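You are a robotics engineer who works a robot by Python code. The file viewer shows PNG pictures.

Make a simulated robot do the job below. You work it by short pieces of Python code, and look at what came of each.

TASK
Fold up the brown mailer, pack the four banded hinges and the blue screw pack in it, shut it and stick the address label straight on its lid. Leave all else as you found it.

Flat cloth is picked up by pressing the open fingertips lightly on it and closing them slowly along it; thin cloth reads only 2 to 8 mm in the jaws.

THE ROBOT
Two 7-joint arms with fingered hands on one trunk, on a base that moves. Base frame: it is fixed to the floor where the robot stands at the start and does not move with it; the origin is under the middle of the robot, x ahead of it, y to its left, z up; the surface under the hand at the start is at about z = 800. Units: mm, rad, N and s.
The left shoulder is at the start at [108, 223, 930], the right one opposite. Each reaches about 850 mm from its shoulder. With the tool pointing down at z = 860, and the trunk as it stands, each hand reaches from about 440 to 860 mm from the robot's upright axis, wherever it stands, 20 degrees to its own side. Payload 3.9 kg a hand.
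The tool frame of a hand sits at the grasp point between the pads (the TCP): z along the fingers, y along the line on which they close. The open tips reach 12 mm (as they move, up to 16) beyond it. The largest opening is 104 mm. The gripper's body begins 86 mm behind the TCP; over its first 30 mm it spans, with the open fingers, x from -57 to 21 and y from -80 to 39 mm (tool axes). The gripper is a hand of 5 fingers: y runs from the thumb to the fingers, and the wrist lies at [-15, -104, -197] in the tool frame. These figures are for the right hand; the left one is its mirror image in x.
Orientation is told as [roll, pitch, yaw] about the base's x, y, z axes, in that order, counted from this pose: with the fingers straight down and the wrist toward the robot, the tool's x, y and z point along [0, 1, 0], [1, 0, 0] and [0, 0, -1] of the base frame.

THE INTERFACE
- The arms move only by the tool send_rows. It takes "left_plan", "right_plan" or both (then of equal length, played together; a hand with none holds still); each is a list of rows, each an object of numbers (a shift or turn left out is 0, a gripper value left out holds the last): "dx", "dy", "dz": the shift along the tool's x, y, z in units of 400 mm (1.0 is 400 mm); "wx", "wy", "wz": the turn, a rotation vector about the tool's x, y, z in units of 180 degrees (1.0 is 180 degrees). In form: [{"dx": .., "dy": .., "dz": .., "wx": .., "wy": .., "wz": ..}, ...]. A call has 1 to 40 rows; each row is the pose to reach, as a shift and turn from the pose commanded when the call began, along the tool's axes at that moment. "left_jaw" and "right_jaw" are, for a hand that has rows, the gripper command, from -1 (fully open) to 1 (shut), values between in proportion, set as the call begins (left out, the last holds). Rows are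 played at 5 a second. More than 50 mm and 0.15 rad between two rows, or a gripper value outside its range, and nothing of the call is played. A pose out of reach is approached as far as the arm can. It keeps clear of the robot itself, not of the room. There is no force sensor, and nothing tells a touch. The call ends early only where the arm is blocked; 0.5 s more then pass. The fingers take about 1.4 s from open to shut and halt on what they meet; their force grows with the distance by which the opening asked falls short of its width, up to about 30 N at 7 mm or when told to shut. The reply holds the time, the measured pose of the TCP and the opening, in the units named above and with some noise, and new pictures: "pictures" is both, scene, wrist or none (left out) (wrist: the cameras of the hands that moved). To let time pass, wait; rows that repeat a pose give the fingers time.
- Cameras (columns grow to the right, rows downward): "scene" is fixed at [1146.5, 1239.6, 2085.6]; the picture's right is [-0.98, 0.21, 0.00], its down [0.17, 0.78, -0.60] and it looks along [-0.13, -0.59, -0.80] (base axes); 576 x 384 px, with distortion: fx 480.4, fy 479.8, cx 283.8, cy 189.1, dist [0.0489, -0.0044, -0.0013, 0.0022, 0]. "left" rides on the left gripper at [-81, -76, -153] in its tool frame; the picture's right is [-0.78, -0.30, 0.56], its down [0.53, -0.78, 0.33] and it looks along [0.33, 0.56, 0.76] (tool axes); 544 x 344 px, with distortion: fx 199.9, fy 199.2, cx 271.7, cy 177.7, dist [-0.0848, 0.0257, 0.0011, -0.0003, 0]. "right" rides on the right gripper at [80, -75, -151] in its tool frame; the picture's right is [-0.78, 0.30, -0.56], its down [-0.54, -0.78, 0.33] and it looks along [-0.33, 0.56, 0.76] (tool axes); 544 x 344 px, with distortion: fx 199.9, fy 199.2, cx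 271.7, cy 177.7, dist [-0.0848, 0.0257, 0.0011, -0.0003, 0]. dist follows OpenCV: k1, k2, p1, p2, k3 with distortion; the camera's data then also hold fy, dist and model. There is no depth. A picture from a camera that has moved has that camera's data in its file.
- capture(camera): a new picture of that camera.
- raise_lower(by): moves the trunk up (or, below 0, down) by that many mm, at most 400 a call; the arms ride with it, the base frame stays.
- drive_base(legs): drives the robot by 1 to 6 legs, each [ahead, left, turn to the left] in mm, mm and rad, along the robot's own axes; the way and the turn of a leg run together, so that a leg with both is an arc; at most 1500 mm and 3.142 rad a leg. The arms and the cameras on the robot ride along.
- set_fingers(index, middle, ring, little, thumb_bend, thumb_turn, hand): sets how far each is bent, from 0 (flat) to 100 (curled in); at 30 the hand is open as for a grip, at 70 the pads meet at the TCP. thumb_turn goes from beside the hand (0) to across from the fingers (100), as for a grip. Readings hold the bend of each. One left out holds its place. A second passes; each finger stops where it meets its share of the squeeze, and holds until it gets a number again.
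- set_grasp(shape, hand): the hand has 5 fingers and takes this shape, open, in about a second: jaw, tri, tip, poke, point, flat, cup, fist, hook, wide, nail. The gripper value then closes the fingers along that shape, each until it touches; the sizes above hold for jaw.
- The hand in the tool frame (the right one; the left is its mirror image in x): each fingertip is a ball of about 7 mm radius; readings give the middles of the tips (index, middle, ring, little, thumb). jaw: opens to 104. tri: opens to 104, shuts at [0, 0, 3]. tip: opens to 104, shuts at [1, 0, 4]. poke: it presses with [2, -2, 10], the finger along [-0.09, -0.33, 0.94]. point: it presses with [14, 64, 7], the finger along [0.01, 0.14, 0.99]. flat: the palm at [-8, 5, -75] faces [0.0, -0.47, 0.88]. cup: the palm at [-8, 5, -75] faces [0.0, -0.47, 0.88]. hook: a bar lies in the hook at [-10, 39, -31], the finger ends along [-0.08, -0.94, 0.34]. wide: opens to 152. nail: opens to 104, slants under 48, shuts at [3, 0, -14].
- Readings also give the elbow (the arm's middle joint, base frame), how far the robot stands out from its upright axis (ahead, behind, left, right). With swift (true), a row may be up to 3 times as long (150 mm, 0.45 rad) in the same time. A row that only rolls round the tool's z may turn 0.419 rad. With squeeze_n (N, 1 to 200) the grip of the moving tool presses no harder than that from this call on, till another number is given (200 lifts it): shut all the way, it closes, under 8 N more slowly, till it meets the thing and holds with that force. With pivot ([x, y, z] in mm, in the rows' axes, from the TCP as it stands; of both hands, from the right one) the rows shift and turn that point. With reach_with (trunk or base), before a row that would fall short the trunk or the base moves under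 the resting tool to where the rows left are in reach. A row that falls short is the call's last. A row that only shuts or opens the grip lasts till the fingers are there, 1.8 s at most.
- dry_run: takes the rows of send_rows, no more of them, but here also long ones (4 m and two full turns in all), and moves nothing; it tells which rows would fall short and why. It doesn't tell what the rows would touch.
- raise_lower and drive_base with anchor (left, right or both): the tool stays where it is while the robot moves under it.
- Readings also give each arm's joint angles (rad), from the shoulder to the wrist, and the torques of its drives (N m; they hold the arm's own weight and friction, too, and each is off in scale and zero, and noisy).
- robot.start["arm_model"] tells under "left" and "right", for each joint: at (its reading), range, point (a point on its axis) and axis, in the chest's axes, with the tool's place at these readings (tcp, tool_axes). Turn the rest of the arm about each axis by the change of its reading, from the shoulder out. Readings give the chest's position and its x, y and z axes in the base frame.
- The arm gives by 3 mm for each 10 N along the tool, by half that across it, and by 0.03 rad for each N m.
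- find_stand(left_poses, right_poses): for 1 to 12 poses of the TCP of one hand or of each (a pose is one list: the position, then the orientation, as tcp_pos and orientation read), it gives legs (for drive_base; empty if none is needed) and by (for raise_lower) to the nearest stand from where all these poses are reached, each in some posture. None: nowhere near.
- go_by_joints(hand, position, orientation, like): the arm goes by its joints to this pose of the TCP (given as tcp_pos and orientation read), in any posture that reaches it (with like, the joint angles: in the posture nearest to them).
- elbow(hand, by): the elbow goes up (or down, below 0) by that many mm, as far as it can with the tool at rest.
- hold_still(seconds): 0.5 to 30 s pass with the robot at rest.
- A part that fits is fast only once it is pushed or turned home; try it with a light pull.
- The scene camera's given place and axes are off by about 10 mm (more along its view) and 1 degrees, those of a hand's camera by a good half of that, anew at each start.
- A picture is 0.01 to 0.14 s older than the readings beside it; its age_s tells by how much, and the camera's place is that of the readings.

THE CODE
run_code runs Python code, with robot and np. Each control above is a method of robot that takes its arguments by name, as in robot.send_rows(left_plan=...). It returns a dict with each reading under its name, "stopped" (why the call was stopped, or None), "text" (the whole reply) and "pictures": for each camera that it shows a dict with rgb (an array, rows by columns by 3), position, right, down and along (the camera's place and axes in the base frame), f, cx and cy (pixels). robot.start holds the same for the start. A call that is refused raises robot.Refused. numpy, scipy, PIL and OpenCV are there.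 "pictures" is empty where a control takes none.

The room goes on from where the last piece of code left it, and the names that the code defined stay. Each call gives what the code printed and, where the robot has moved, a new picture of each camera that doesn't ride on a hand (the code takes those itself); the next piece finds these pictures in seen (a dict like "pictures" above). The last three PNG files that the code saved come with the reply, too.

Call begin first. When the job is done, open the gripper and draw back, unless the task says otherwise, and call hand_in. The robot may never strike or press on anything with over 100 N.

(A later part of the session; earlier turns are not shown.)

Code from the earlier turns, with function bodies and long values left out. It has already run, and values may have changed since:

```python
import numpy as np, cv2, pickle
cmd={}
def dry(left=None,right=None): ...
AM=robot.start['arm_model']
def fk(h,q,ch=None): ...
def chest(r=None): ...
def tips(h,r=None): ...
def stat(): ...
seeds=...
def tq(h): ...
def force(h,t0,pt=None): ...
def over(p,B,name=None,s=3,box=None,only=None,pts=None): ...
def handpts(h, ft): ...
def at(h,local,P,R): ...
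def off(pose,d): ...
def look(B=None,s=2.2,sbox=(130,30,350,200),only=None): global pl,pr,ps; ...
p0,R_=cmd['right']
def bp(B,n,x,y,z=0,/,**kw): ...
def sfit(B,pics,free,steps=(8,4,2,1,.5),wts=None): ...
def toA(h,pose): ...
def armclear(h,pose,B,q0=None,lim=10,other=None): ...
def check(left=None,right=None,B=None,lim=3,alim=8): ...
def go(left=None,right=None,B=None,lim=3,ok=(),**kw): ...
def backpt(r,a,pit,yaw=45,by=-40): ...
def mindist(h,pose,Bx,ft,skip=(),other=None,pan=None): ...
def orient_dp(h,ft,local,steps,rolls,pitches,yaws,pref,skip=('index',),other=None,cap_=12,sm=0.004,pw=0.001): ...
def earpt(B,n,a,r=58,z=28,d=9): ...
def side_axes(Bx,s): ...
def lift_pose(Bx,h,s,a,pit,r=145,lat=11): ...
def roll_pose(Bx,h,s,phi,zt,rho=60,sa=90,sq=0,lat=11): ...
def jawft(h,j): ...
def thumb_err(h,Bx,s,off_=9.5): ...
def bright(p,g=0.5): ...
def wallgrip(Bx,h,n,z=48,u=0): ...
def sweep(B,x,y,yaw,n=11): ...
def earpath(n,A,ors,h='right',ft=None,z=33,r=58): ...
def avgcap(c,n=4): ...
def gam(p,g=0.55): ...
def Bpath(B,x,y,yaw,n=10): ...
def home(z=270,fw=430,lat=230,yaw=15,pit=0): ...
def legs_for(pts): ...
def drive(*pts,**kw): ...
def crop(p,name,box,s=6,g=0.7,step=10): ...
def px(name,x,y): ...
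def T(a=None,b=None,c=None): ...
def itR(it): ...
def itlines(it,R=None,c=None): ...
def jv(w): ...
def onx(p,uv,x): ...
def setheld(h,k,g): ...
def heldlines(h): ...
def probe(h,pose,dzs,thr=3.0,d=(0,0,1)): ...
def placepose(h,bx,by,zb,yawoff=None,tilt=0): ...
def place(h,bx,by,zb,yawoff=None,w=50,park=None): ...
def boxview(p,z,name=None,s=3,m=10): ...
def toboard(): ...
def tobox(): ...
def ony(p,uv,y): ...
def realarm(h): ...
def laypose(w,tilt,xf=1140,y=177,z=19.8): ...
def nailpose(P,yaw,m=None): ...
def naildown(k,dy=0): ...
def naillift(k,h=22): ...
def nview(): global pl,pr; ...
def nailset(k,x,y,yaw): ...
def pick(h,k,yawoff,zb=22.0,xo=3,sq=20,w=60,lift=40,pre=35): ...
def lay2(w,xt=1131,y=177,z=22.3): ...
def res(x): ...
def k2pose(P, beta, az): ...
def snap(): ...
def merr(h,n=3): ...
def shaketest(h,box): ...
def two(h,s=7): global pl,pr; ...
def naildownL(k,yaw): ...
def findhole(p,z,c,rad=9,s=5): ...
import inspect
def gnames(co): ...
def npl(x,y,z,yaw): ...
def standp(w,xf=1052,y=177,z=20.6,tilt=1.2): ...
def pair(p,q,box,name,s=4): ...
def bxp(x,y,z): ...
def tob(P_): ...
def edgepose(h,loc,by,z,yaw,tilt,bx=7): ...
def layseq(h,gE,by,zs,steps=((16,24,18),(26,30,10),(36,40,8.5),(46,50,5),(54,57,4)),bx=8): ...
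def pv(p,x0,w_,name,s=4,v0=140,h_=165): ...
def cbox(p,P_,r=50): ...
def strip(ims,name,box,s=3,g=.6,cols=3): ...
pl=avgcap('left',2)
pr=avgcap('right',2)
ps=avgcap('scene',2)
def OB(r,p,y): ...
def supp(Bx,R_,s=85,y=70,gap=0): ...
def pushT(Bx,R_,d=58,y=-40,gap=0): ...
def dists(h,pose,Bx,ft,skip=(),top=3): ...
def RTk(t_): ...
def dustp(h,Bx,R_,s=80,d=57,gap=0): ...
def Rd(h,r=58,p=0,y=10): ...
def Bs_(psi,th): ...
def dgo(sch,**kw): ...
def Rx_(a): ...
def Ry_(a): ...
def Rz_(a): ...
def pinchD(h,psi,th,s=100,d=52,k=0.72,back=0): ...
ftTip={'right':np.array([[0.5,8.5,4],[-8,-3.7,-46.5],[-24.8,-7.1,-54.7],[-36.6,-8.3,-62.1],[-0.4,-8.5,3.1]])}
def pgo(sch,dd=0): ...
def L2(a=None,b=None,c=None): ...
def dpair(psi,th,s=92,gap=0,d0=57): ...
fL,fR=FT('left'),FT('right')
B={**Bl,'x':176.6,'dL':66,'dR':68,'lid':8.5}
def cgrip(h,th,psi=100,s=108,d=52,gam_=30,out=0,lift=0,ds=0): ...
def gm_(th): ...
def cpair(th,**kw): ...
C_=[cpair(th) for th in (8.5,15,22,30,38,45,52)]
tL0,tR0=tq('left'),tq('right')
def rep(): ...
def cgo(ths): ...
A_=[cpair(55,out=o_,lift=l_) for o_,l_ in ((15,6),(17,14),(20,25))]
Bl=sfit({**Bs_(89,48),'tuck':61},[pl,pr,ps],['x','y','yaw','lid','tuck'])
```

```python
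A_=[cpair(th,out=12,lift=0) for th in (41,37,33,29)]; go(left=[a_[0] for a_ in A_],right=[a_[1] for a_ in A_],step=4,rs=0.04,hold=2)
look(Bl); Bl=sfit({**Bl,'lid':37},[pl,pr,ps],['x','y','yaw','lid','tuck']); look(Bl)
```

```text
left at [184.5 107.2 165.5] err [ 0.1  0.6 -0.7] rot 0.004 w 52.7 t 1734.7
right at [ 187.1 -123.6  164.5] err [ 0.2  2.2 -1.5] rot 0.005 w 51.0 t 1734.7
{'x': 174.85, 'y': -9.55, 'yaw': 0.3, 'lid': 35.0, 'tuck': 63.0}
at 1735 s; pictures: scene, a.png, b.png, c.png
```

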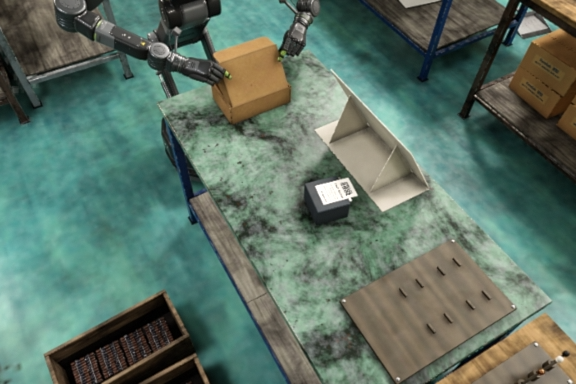

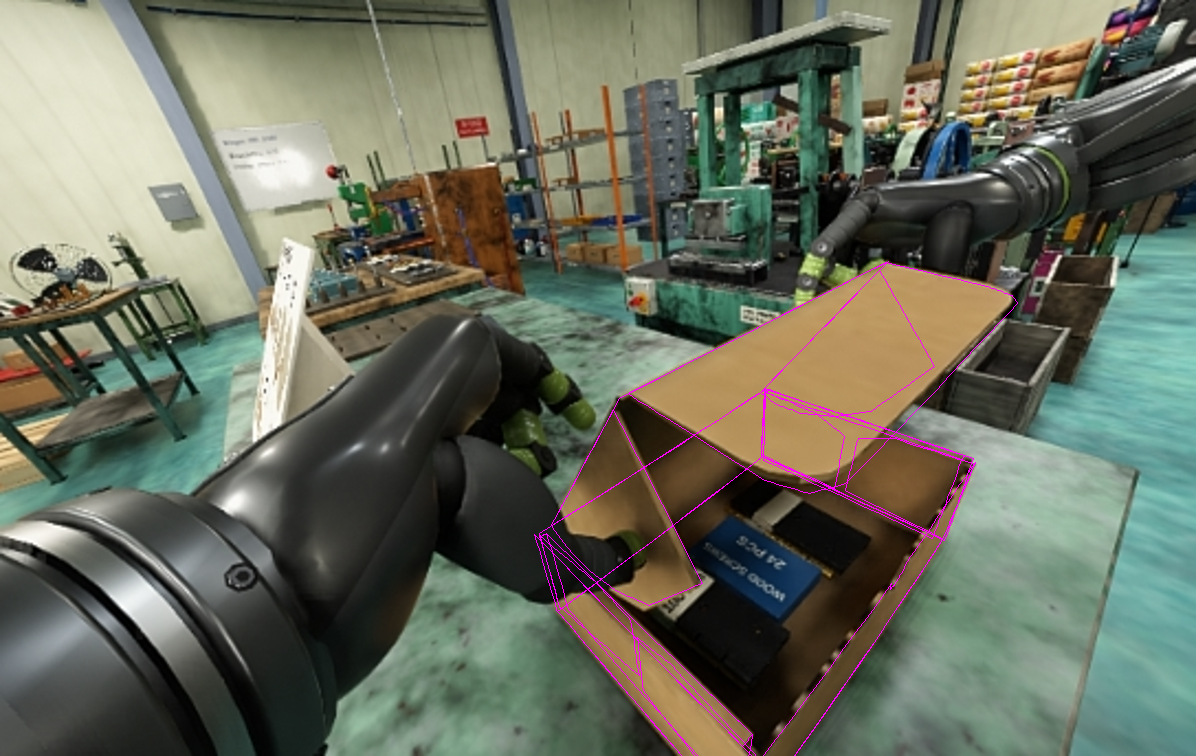

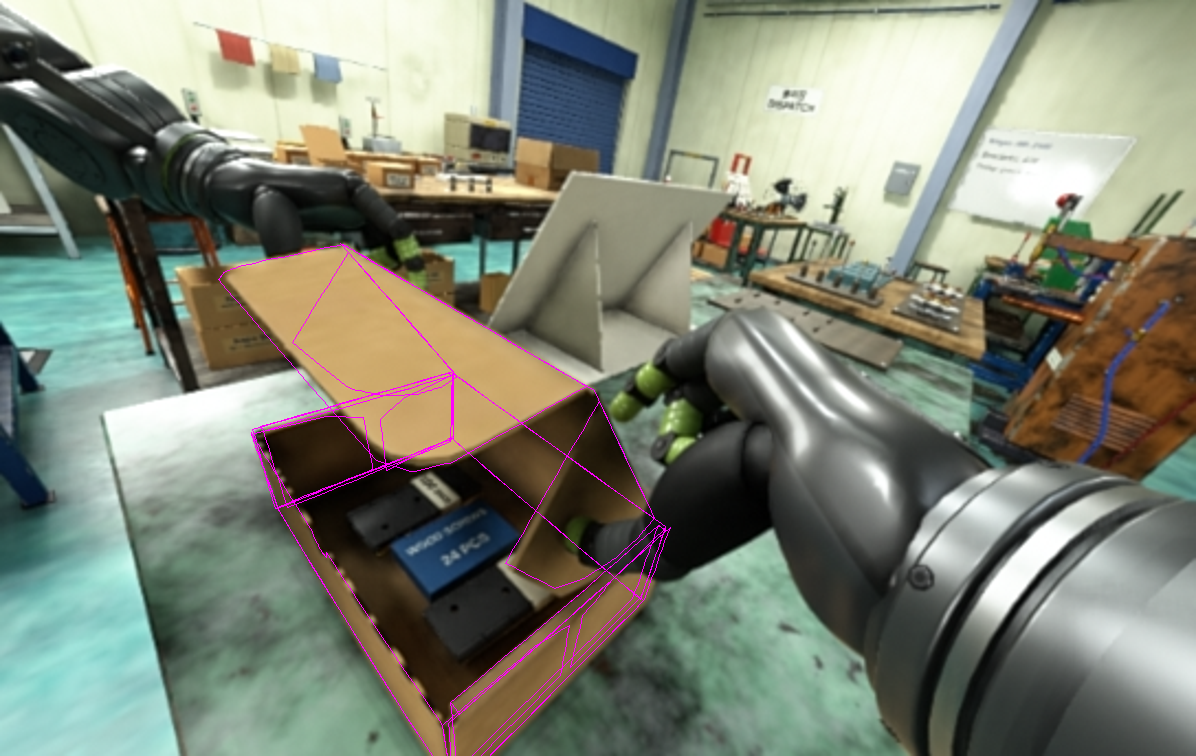

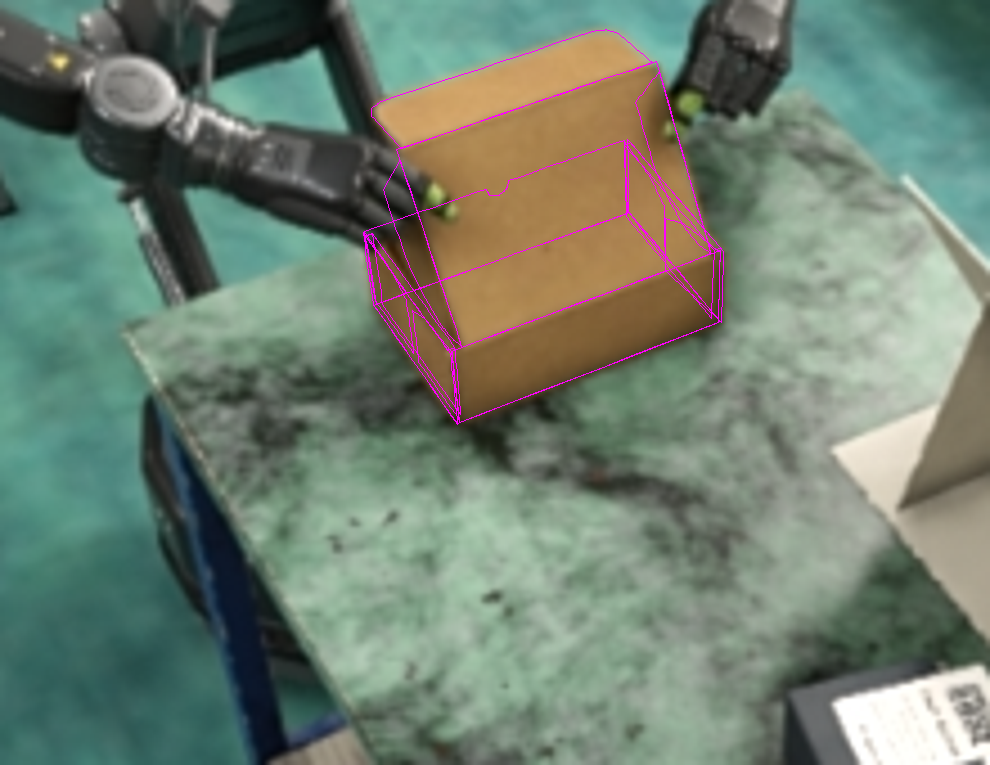

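```python
A_=[cpair(29,out=o_,lift=l_) for o_,l_ in ((30,3),(70,10))]; go(left=[a_[0] for a_ in A_],right=[a_[1] for a_ in A_],step=10)
B={**Bl,'dL':89,'dR':89,'tuck':62}; RB=Rz_(B['yaw'])
def Bt(th,ph): return {**B,'lid':th,'tuck':ph}
def tuckp(th,ph,d=48,pit=-39,gap=0,y=0): return at('right',fR[4],bp(Bt(th,ph),'tuck',320+d,y,-8.5-gap),OB(0,pit,0))
SCH3=[(35,62),(40,72),(45,83),(50,95),(55,104),(59,107),(63,107),(67,107)]
for q_ in SCH3: print(q_,tob(bp(Bt(*q_),'tuck',394,0)).round(1),dists('right',tuckp(*q_),Bt(*q_),fR,top=4),dists('right',tuckp(*q_),Bt(*q_),fR,skip=('thumb','index'),top=1))
gv=(bxp(-20,215,135),OB(-50,-10,-10))
pR_=[(bxp(-60,-170,250),OB(25,-30,15)),tuckp(35,62,gap=50),tuckp(35,62,gap=10)]
print(dry(right=pR_+[tuckp(*q_) for q_ in SCH3])); print(dry(left=[gv])); print(check(left=[gv],right=pR_,B=B))
```

```text
left at [191.2 164.3 170.8] err [-1.2 -0.5 -0.3] rot 0.003 w 52.7 t 1737.2
right at [ 196.9 -183.2  171. ] err [0.5 0.4 0.1] rot 0.005 w 51.0 t 1737.2
(35, 62) [-84.9   0.  200.3] [(-0.5, 'tuck:thumb'), (34.7, 'lid:index'), (110.5, 'dR:little'), (116.1, 'dL:thumb')] [(57.4, 'tuck:middle')]
(40, 72) [-90.8  -0.  173.1] [(-0.5, 'tuck:thumb'), (22.2, 'lid:index'), (101.5, 'dR:little'), (104.5, 'F:thumb')] [(52.0, 'tuck:middle')]
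(45, 83) [-90.5  -0.  145.9] [(-0.5, 'tuck:thumb'), (11.4, 'lid:index'), (82.0, 'F:thumb'), (92.0, 'dR:little')] [(39.2, 'lid:middle')]
(50, 95) [-83.8  -0.  120.6] [(-0.5, 'tuck:thumb'), (7.5, 'lid:index'), (60.4, 'F:thumb'), (82.7, 'dR:little')] [(25.1, 'lid:middle')]
(55, 104) [-76.1   0.  101.2] [(-0.5, 'tuck:thumb'), (6.0, 'lid:index'), (42.8, 'F:thumb'), (76.5, 'dR:little')] [(14.3, 'lid:middle')]
(59, 107) [-73.5   0.   89.2] [(-0.5, 'tuck:thumb'), (4.7, 'lid:index'), (31.2, 'F:thumb'), (74.0, 'dR:little')] [(9.7, 'lid:middle')]
(63, 107) [-73.7   0.   78.5] [(-0.5, 'tuck:thumb'), (2.9, 'lid:index'), (20.6, 'F:thumb'), (72.8, 'dR:little')] [(7.8, 'lid:middle')]
(67, 107) [-73.2   0.   67.7] [(-0.5, 'tuck:thumb'), (0.8, 'lid:index'), (10.8, 'F:thumb'), (71.7, 'dR:little')] [(6.5, 'lid:middle')]
every row is in reach
right fingertips at the last pose, as now bent (base frame): [[958.0, -174.0, 935.0], [985.0, -230.0, 952.0], [1002.0, -232.0, 956.0], [1015.0, -233.0, 961.0], [974.0, -224.0, 894.0]]
every row is in reach
left fingertips at the last pose, as now bent (base frame): [[751.0, -200.0, 938.0], [712.0, -246.0, 957.0], [696.0, -250.0, 950.0], [683.0, -252.0, 946.0], [759.0, -266.0, 927.0]]
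{}
at 1737 s; pictures: scene
```

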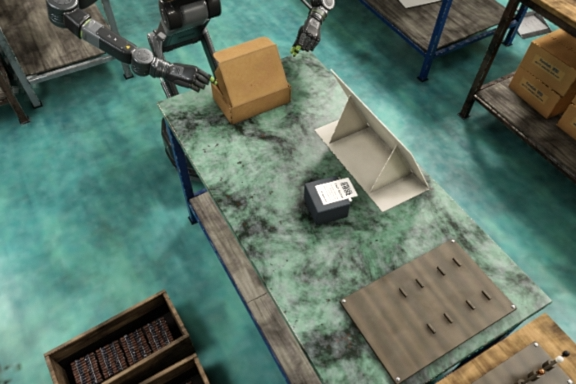

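```python
gv=(bxp(20,235,95),OB(-60,-8,0))
print(dry(left=[gv]),check(left=[gv],B=B))
def dk(ph,th): return 54-0.11*((ph-62)+(th-35))
pR_=[(bxp(-60,-170,250),OB(25,-30,15)),tuckp(35,62,d=54,gap=50),tuckp(35,62,d=54,gap=8)]
go(left=[off(cmd['left'],[0,30,0]),gv,gv],right=pR_,B=B,step=20,rs=0.08,hold=1)
def tgo(sch):
    go(right=[tuckp(th,ph,d=dk(ph,th)) for th,ph in sch],step=5,hold=2); print([tob(q_).round(1).tolist() for q_ in tips('right')[[0,4]]])
tgo([(35,62),(40,72),(45,83),(50,95),(55,105)]); look(Bt(55,104)); Bl=sfit(Bt(55,103),[pl,pr,ps],['lid','tuck'])
```

```text
every row is in reach
left fingertips at the last pose, as now bent (base frame): [[714.0, -168.0, 897.0], [680.0, -220.0, 910.0], [666.0, -226.0, 900.0], [655.0, -230.0, 893.0], [734.0, -232.0, 889.0]] {}
left at [192.4 226.6  95. ] err [-1.2  1.1  0. ] rot 0.005 w 52.7 t 1742.1
right at [132.4  -8.4 242.8] err [ 0.7  1.8 -0.2] rot 0.003 w 51.0 t 1742.1
right at [124.7  -8.3 154. ] err [-0.2  1.9  1.3] rot 0.006 w 51.3 t 1746.7
[[-21.7, 2.0, 170.7], [-74.3, 1.8, 130.4]]
{'lid': 55.5, 'tuck': 97.5}
at 1747 s; pictures: scene, a.png, b.png, c.png
```

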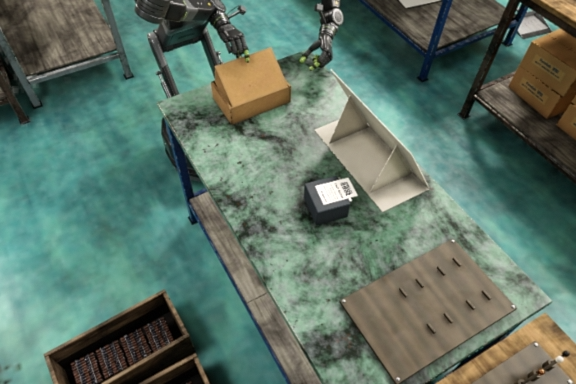

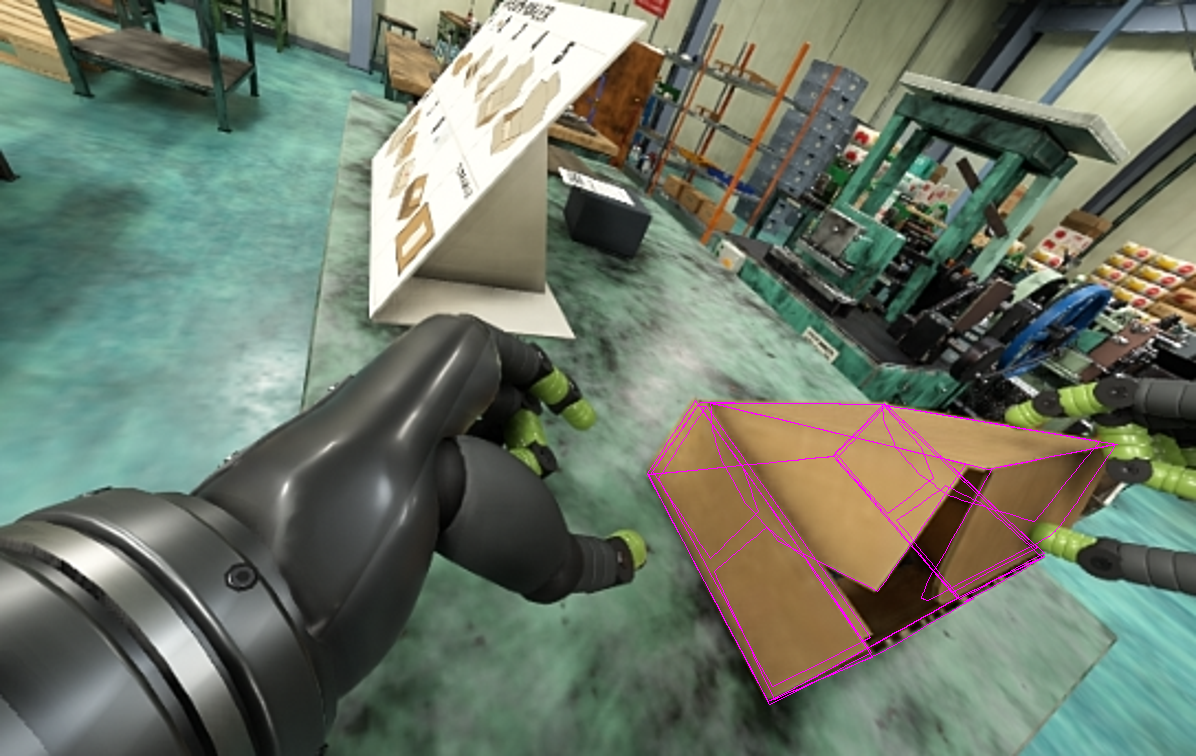

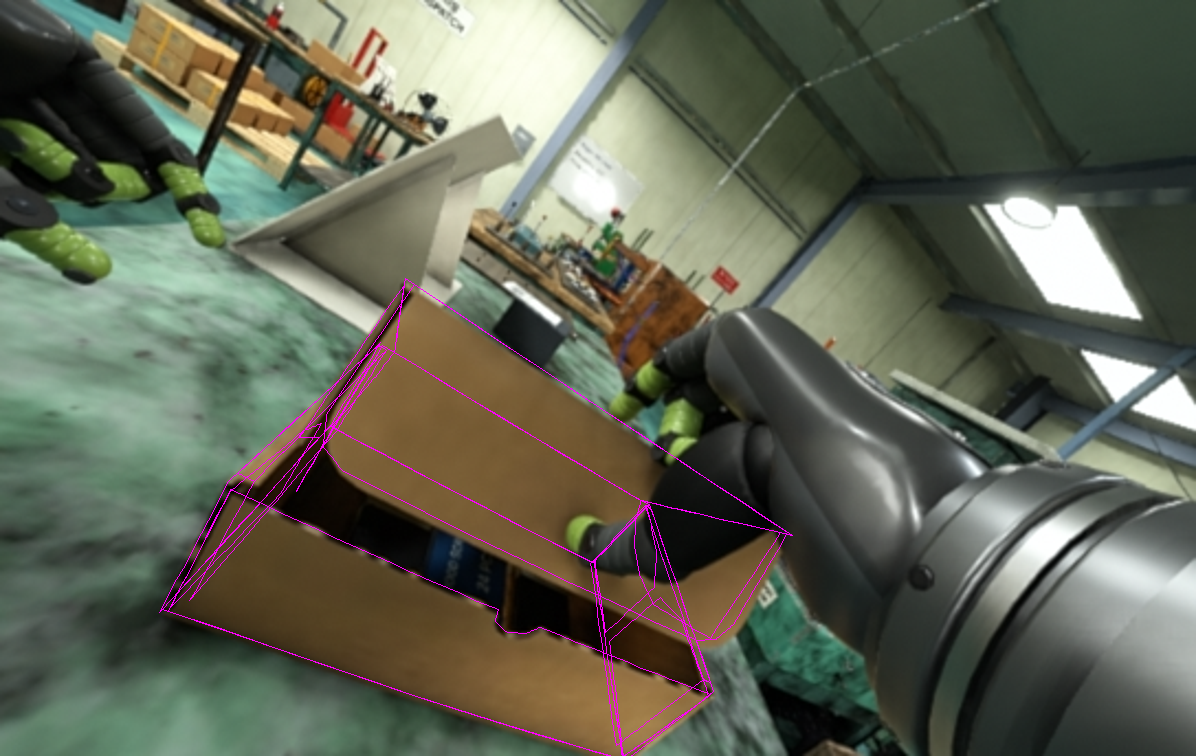

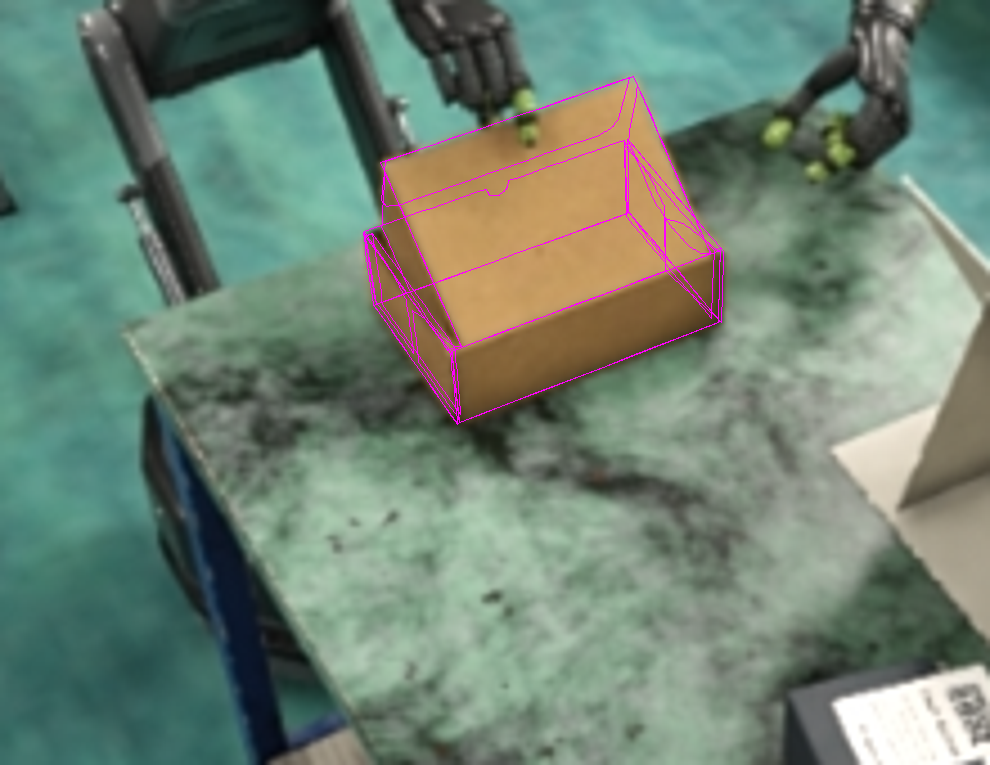

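```python
Bl=sfit(Bt(55.5,98),[pl,pr,ps],['x','B','F','lid','tuck'])
for ph in (0,4,8): print(ph,[tob(bp({**Bl,'lid':th,'tuck':Bl['tuck']+ph},'tuck',394,0)).round(1).tolist() for th in (Bl['lid'],60,63,66)])
print(tob(bp(Bl,'F',-159.5,50)))
over(gam(pl,.6),Bl,'a.png',6,box=(350,170,530,330)); over(gam(pr,.6),Bl,'b.png',4,box=(70,120,370,344))
```

```text
{'x': 173.6, 'B': 90.5, 'F': 89.0, 'lid': 55.5, 'tuck': 99.0}
0 [[-83.5, 0.0, 102.3], [-84.7, 0.0, 89.5], [-85.0, 0.0, 80.9], [-84.8, 0.0, 72.3]]
4 [[-78.8, 0.0, 100.3], [-79.8, 0.0, 87.8], [-80.0, 0.0, 79.5], [-79.7, 0.0, 71.1]]
8 [[-73.9, 0.0, 98.6], [-74.8, 0.0, 86.5], [-75.0, 0.0, 78.5], [-74.6, 0.0, 70.4]]
[-84.11127057  50.00654495  78.98812022]
at 1747 s; pictures: a.png, b.png
```

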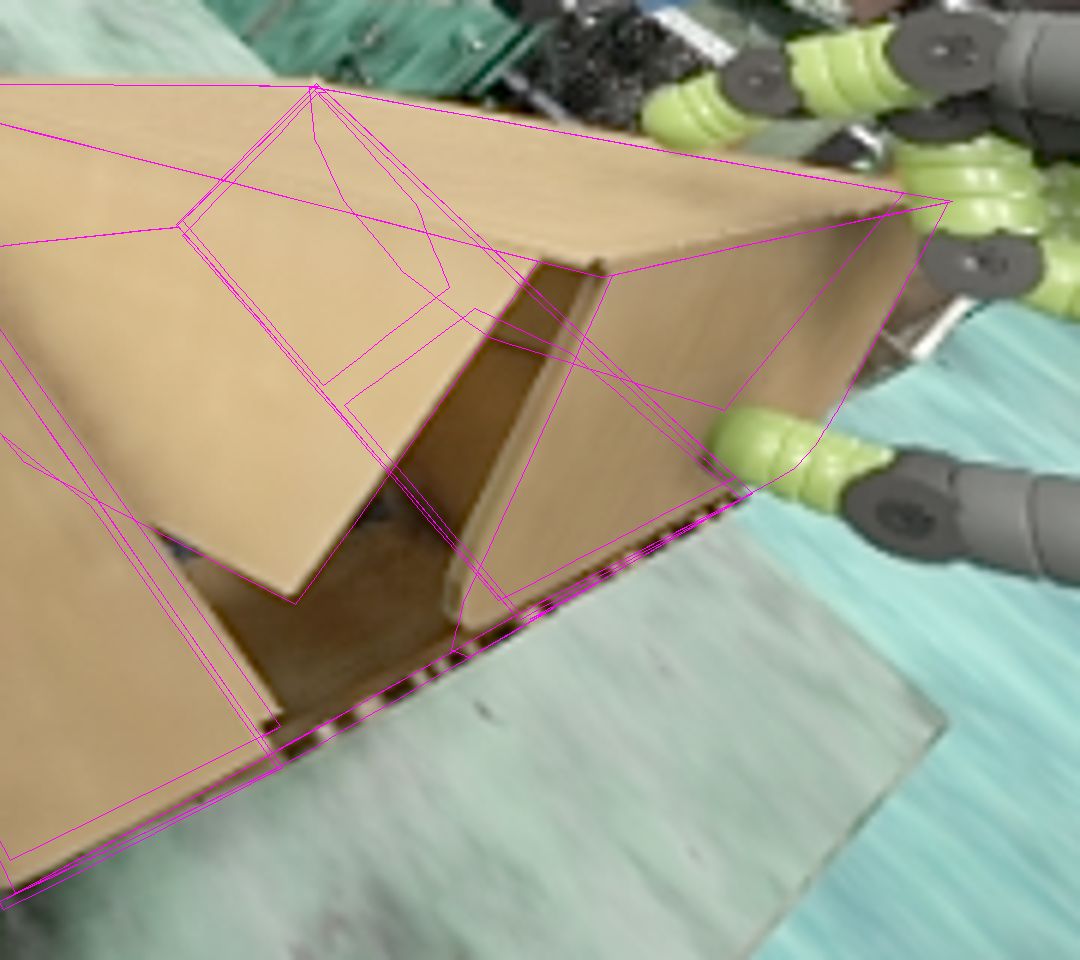

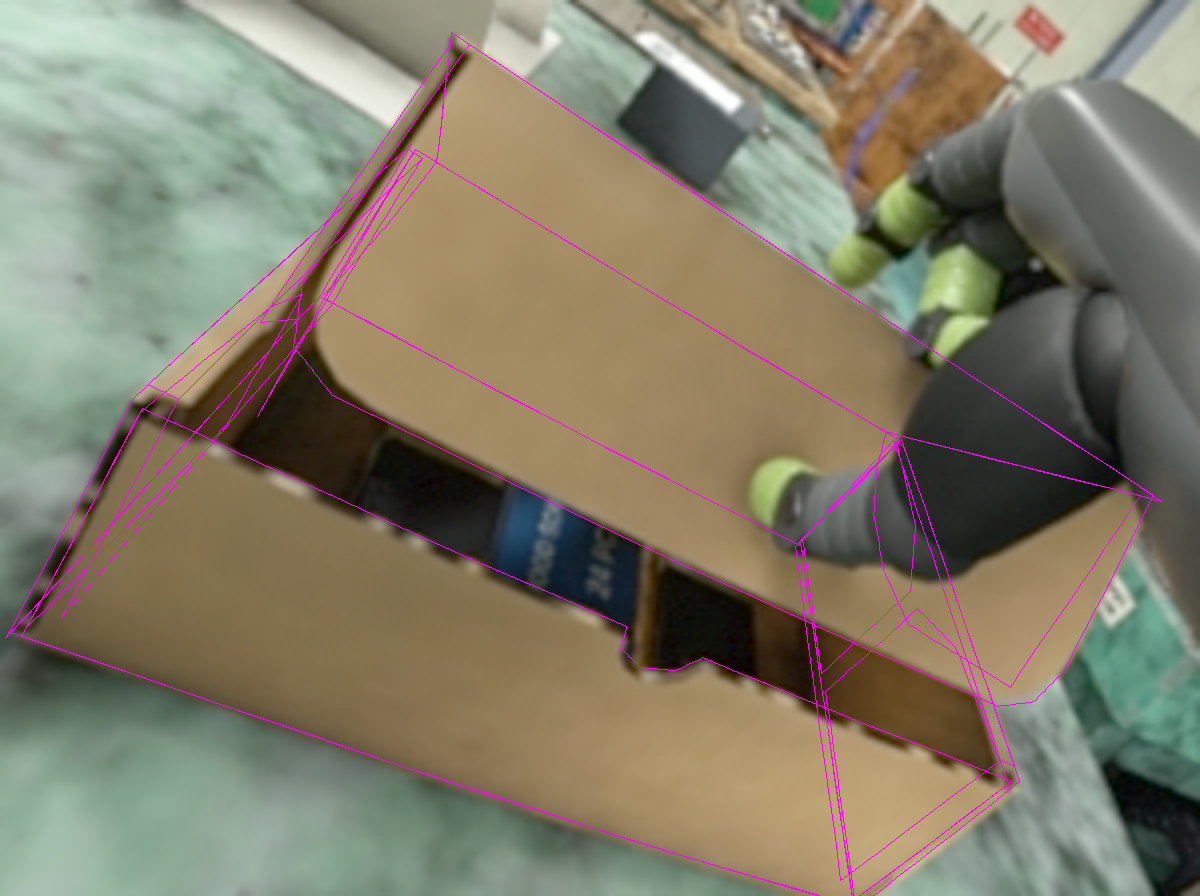

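```python
tgo([(56,109),(59,111),(61,111.5)])
pl=avgcap('left',1); pr=avgcap('right',1); Bl=sfit({**Bl,'lid':61,'tuck':105},[pl,pr],['lid','tuck']); print(tob(bp(Bl,'tuck',394,0)).round(1))
if tob(bp(Bl,'tuck',394,0))[0]>-80:
    tgo([(64,111.5),(68,111)]); pl=avgcap('left',1); pr=avgcap('right',1)
crop(pl,'a.png',(350,170,530,330),6,g=.6); crop(pr,'b.png',(70,120,370,344),4,g=.6)
```

```text
right at [124.8  -8.6 136.6] err [-1.1  1.6  0.8] rot 0.006 w 51.7 t 1748.3
[[-21.6, 1.7, 153.3], [-74.1, 1.5, 113.0]]
{'lid': 61.5, 'tuck': 107.0}
[-75.    0.   82.5]
right at [121.3  -8.  118.4] err [-1.6  2.3  0.8] rot 0.004 w 52.0 t 1749.9
[[-25.3, 2.4, 135.2], [-77.6, 2.2, 94.7]]
at 1750 s; pictures: scene, a.png, b.png
```

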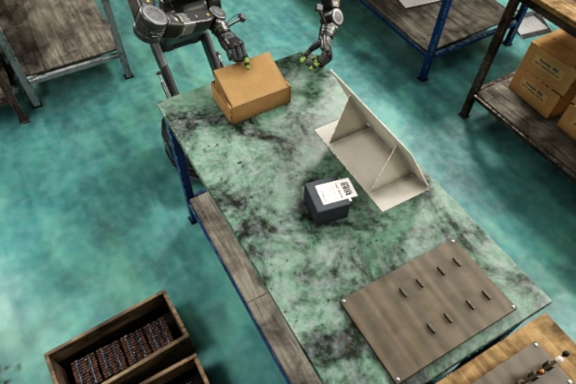

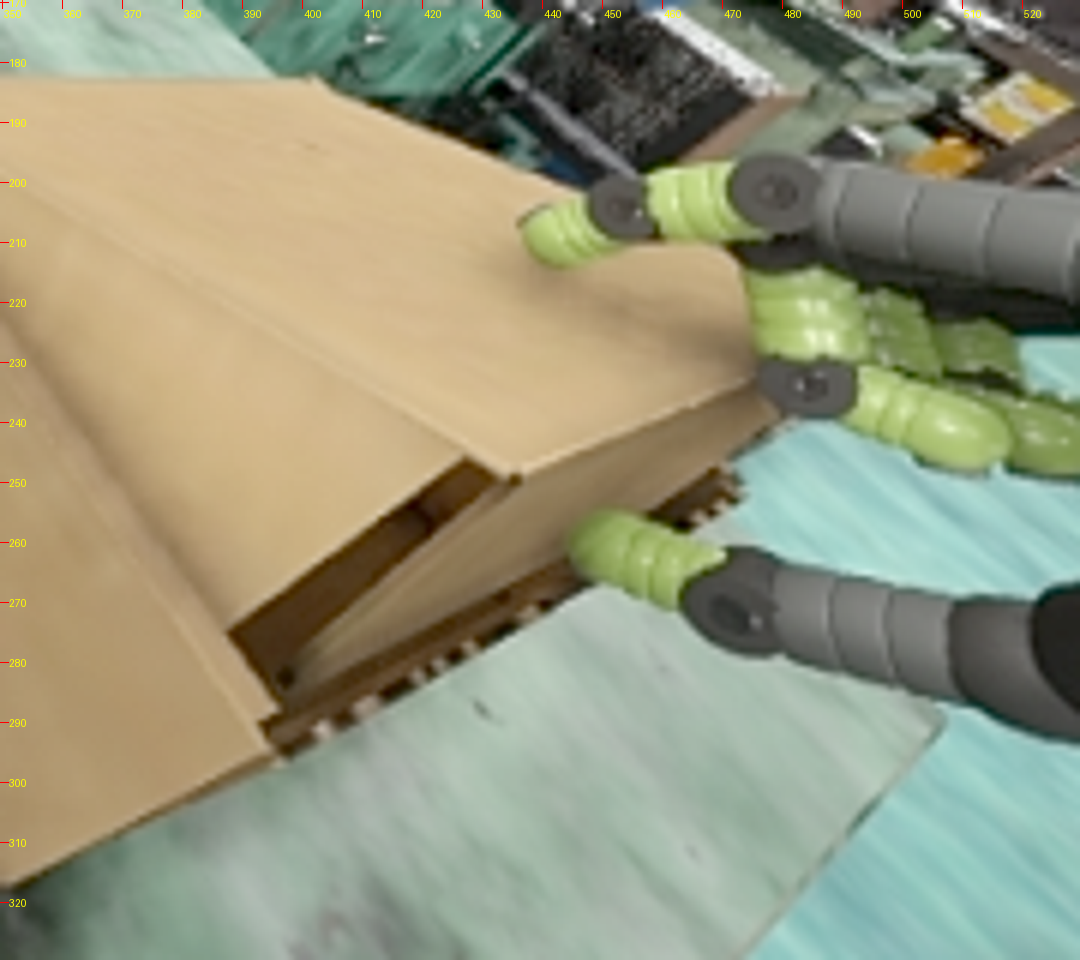

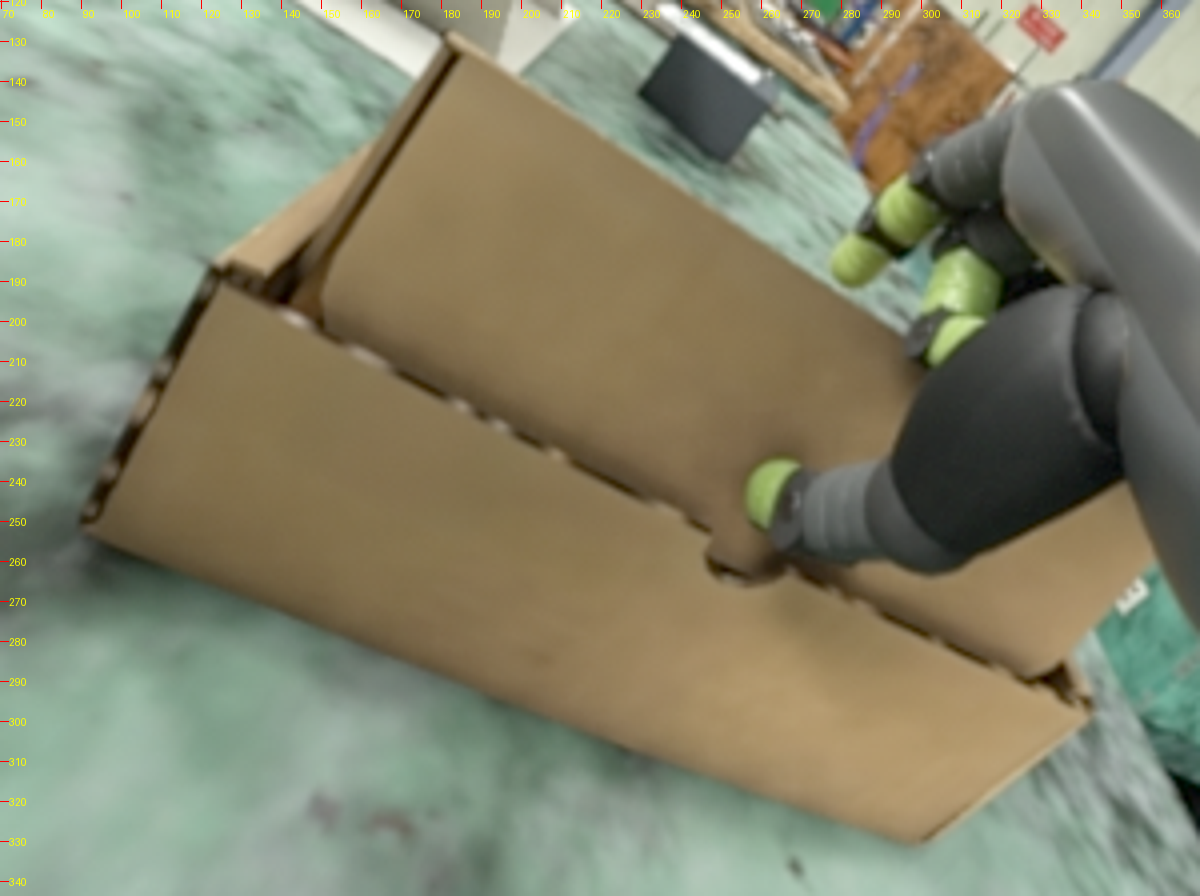

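```python
def lidp(th,s=141,gap=0,y=0,pit=-39): return at('right',fR[0],bp(Bt(th,100),'lid',161+s,y,-8.5-gap),OB(0,pit,0))
for th in (69,73,77,82,90): print(th,dists('right',lidp(th),Bt(th,90+(90-th)*0.55),fR,top=3))
go(right=[lidp(68,s=125,gap=1),lidp(68,gap=1)],step=4,hold=1); tR0=tq('right')
for th in (73,78,83,87,89.5):
    go(right=[lidp(th)],step=4,hold=1,quiet=True); print(th,tob(tips('right')[0]).round(1),force('right',tR0).round(1))
pl=avgcap('left',1); pr=avgcap('right',1)
crop(pl,'a.png',(290,150,500,330),5,g=.6); crop(pr,'b.png',(70,70,370,300),4,g=.6)
```

```text
69 [(-0.5, 'lid:index'), (10.9, 'tuck:index'), (16.7, 'F:thumb')]
73 [(-0.5, 'lid:index'), (10.9, 'tuck:index'), (14.5, 'F:thumb')]
77 [(-0.5, 'lid:index'), (10.9, 'tuck:index'), (15.3, 'F:thumb')]
82 [(-0.5, 'lid:index'), (10.9, 'tuck:index'), (16.6, 'F:thumb')]
90 [(-0.5, 'lid:index'), (10.9, 'tuck:index'), (19.4, 'F:index')]
right at [100.1  -7.1 124.1] err [0.2 3.  0.8] rot 0.003 w 50.8 t 1751.6
73 [-48.4   0.9 131.1] [ 0.3 -1.1  3.3]
78 [-55.2   1.2 118.6] [ 1.4 -1.9  1.9]
83 [-59.6   1.1 104.7] [ 0.5 -0.9  2.3]
87 [-59.7   1.5  92.9] [ 1.2 -2.   0.6]
89.5 [-58.4   2.2  89.8] [ 1.4 -2.   0.9]
at 1758 s; pictures: scene, a.png, b.png
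```

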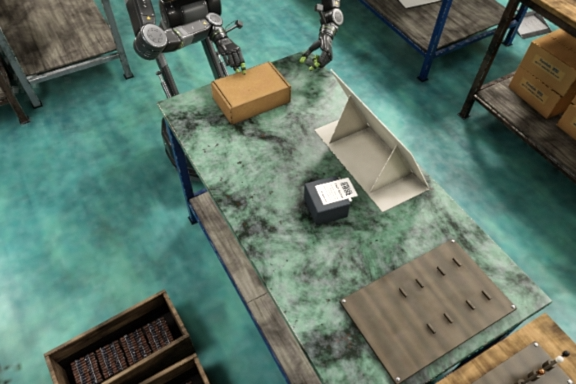

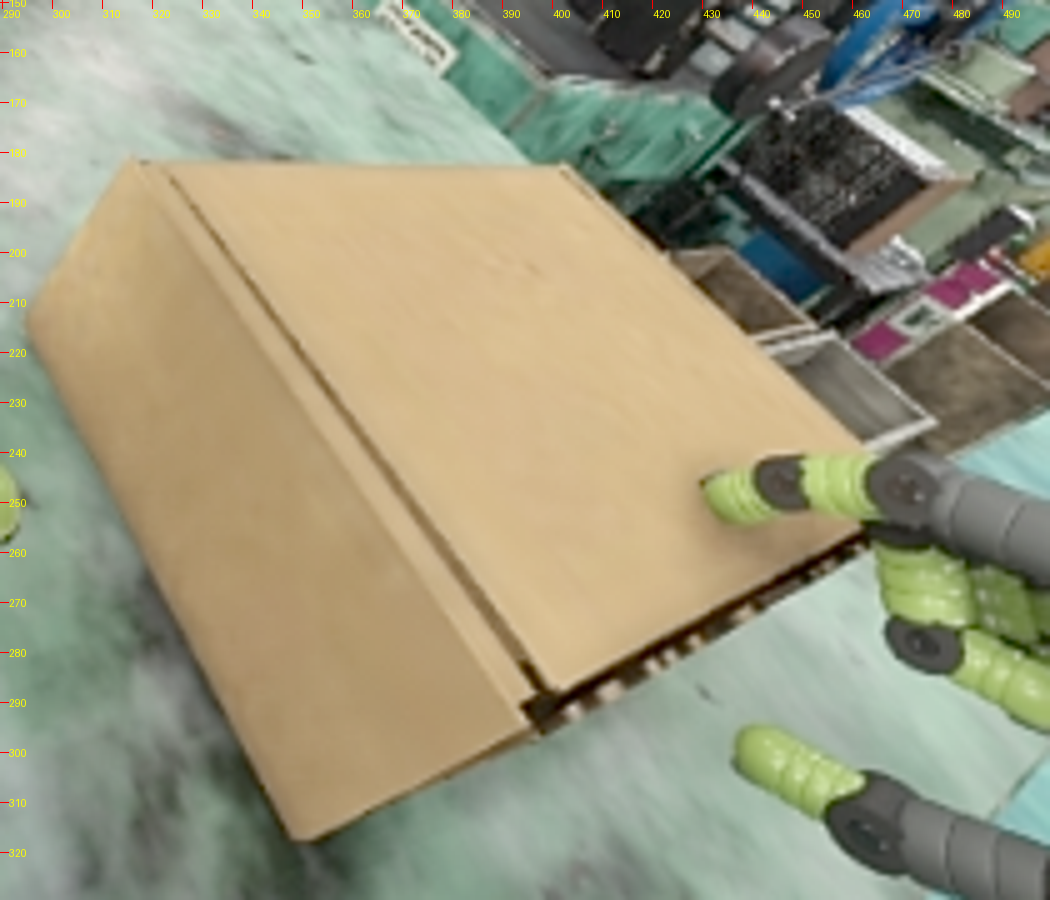

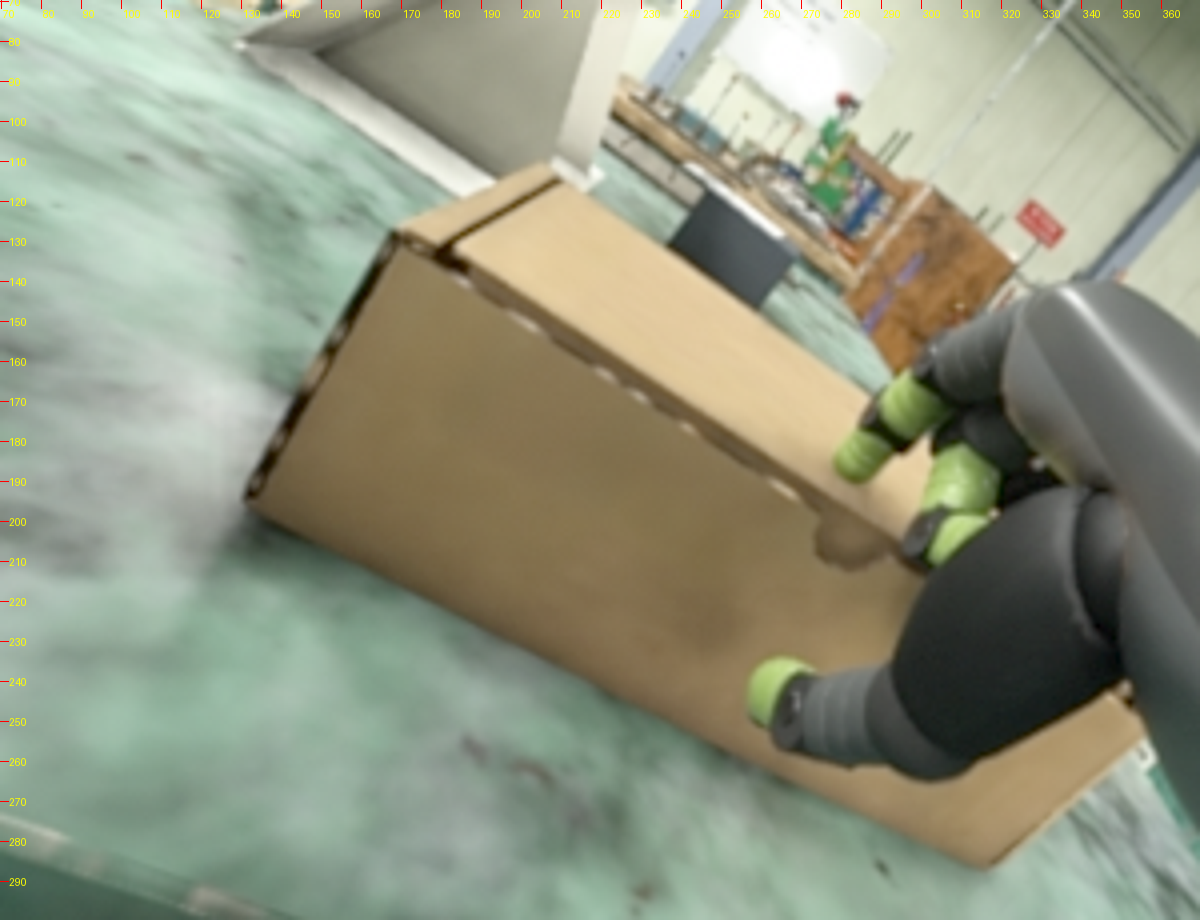

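```python
for th in (90.3,91):
    go(right=[lidp(th)],step=2,hold=1,quiet=True); print(th,tob(tips('right')[0]).round(1),force('right',tR0).round(1))
go(right=[lidp(90,gap=8),lidp(90,gap=40)],step=4,hold=5)
pl=avgcap('left',2); pr=avgcap('right',2); ps=avgcap('scene',1)
Bl=sfit({**B,'lid':88,'tuck':92,'x':174},[pl,pr,ps],['x','y','yaw','lid'])
crop(pl,'a.png',(290,150,500,330),5,g=.6); crop(pr,'b.png',(70,100,370,330),4,g=.6)
```

```text
90.3 [-58.2   3.1  87.4] [ 1.6 -1.3  1.6]
91 [-60.7   0.5  85.4] [ 1.7 -1.3  1.3]
right at [ 86.8  -8.  107.9] err [ 0.6  2.1 -2.2] rot 0.004 w 52.0 t 1762.7
{'x': 175.25, 'y': -9.55, 'yaw': 0.17, 'lid': 105.5}
at 1763 s; pictures: scene, a.png, b.png
```

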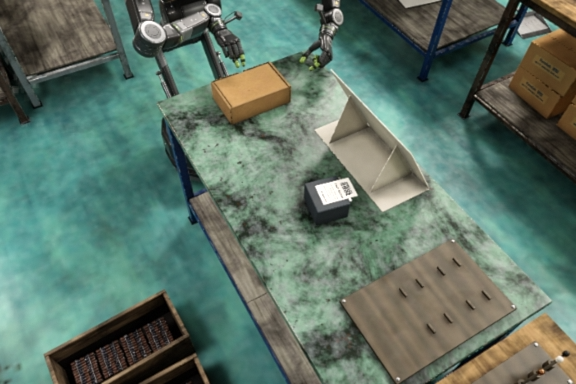

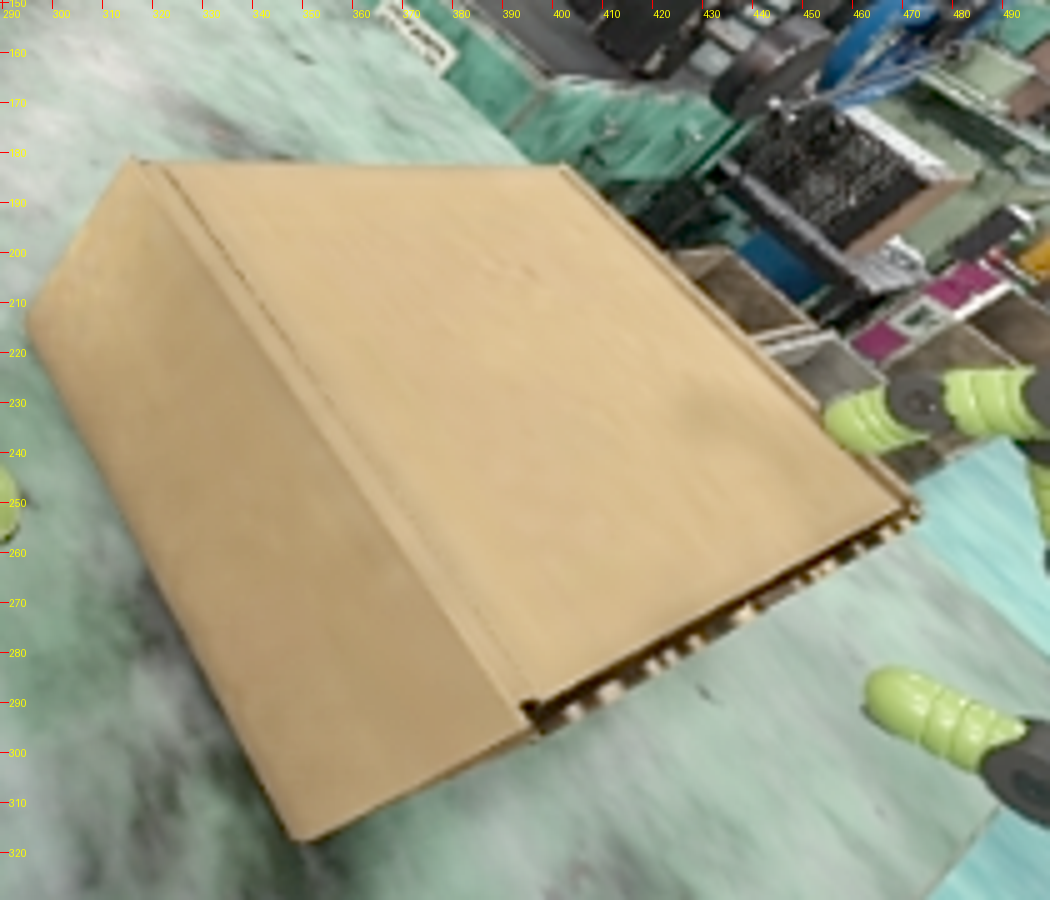

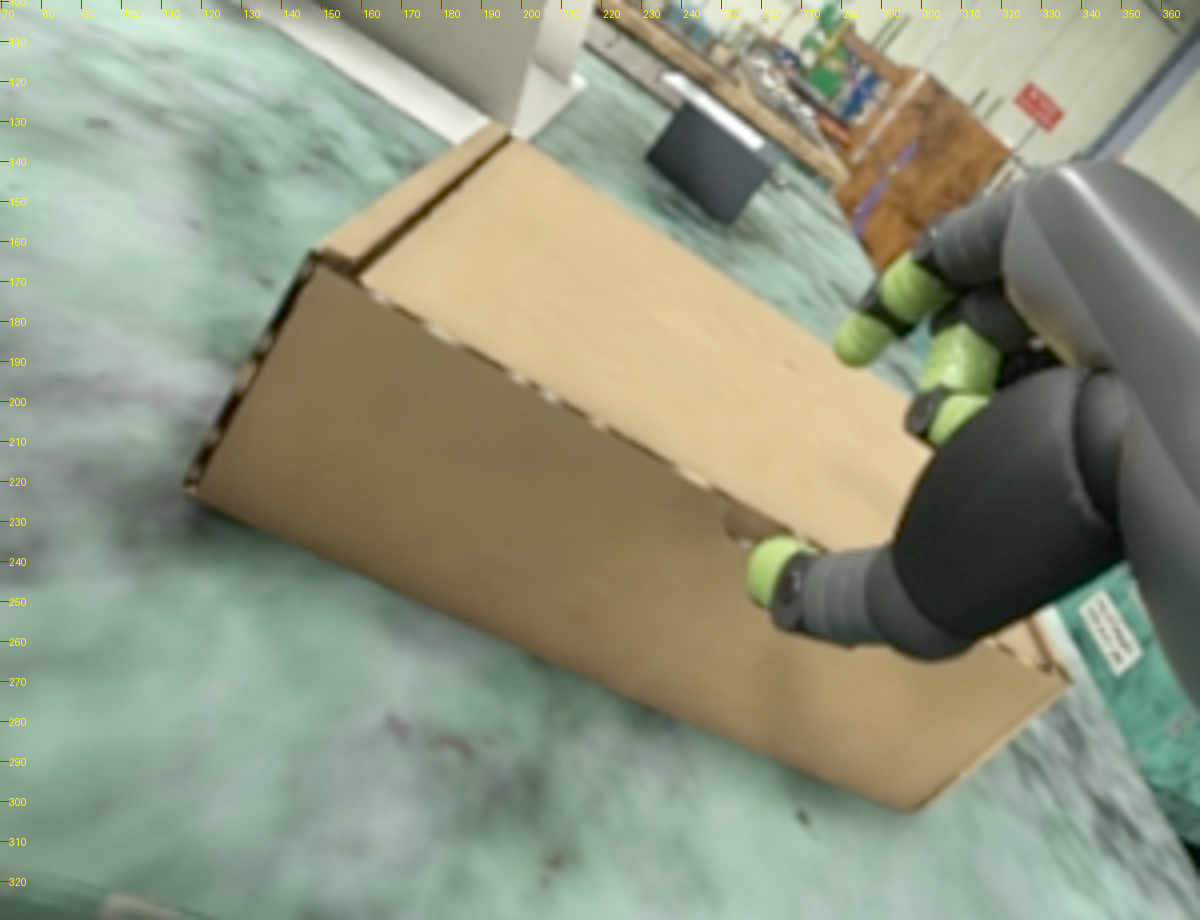

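```python
B={**Bl,'lid':90,'tuck':90,'dL':90,'dR':90,'x':174.5}; RB=Rz_(B['yaw'])
H=home()
go(left=[off(cmd['left'],[0,20,100]),H['left']],right=[off(cmd['right'],[0,0,70]),H['right']],B=B,step=25,rs=0.1); stat()
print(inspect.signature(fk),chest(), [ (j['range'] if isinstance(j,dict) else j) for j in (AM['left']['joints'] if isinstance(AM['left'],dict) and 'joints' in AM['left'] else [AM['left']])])
print(seeds)
C_,R_,N_=handpts('left',ftTip['left'])
for c_,r_,n_ in zip(C_,R_,N_):
    if n_ in('index','thumb'): print(n_,c_.round(0),r_)
```

```text
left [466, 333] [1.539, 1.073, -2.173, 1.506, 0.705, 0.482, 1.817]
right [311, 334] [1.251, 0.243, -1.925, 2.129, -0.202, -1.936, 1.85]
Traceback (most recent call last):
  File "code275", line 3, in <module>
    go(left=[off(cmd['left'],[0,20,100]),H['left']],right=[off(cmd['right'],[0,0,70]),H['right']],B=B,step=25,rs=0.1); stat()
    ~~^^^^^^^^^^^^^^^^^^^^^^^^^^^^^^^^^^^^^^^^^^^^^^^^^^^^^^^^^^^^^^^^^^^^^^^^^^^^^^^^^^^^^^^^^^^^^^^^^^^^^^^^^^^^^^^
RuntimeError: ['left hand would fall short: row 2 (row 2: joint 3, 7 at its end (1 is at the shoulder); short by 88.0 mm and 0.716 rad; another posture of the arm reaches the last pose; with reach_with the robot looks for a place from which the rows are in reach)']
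at 1763 s; pictures: scene
```

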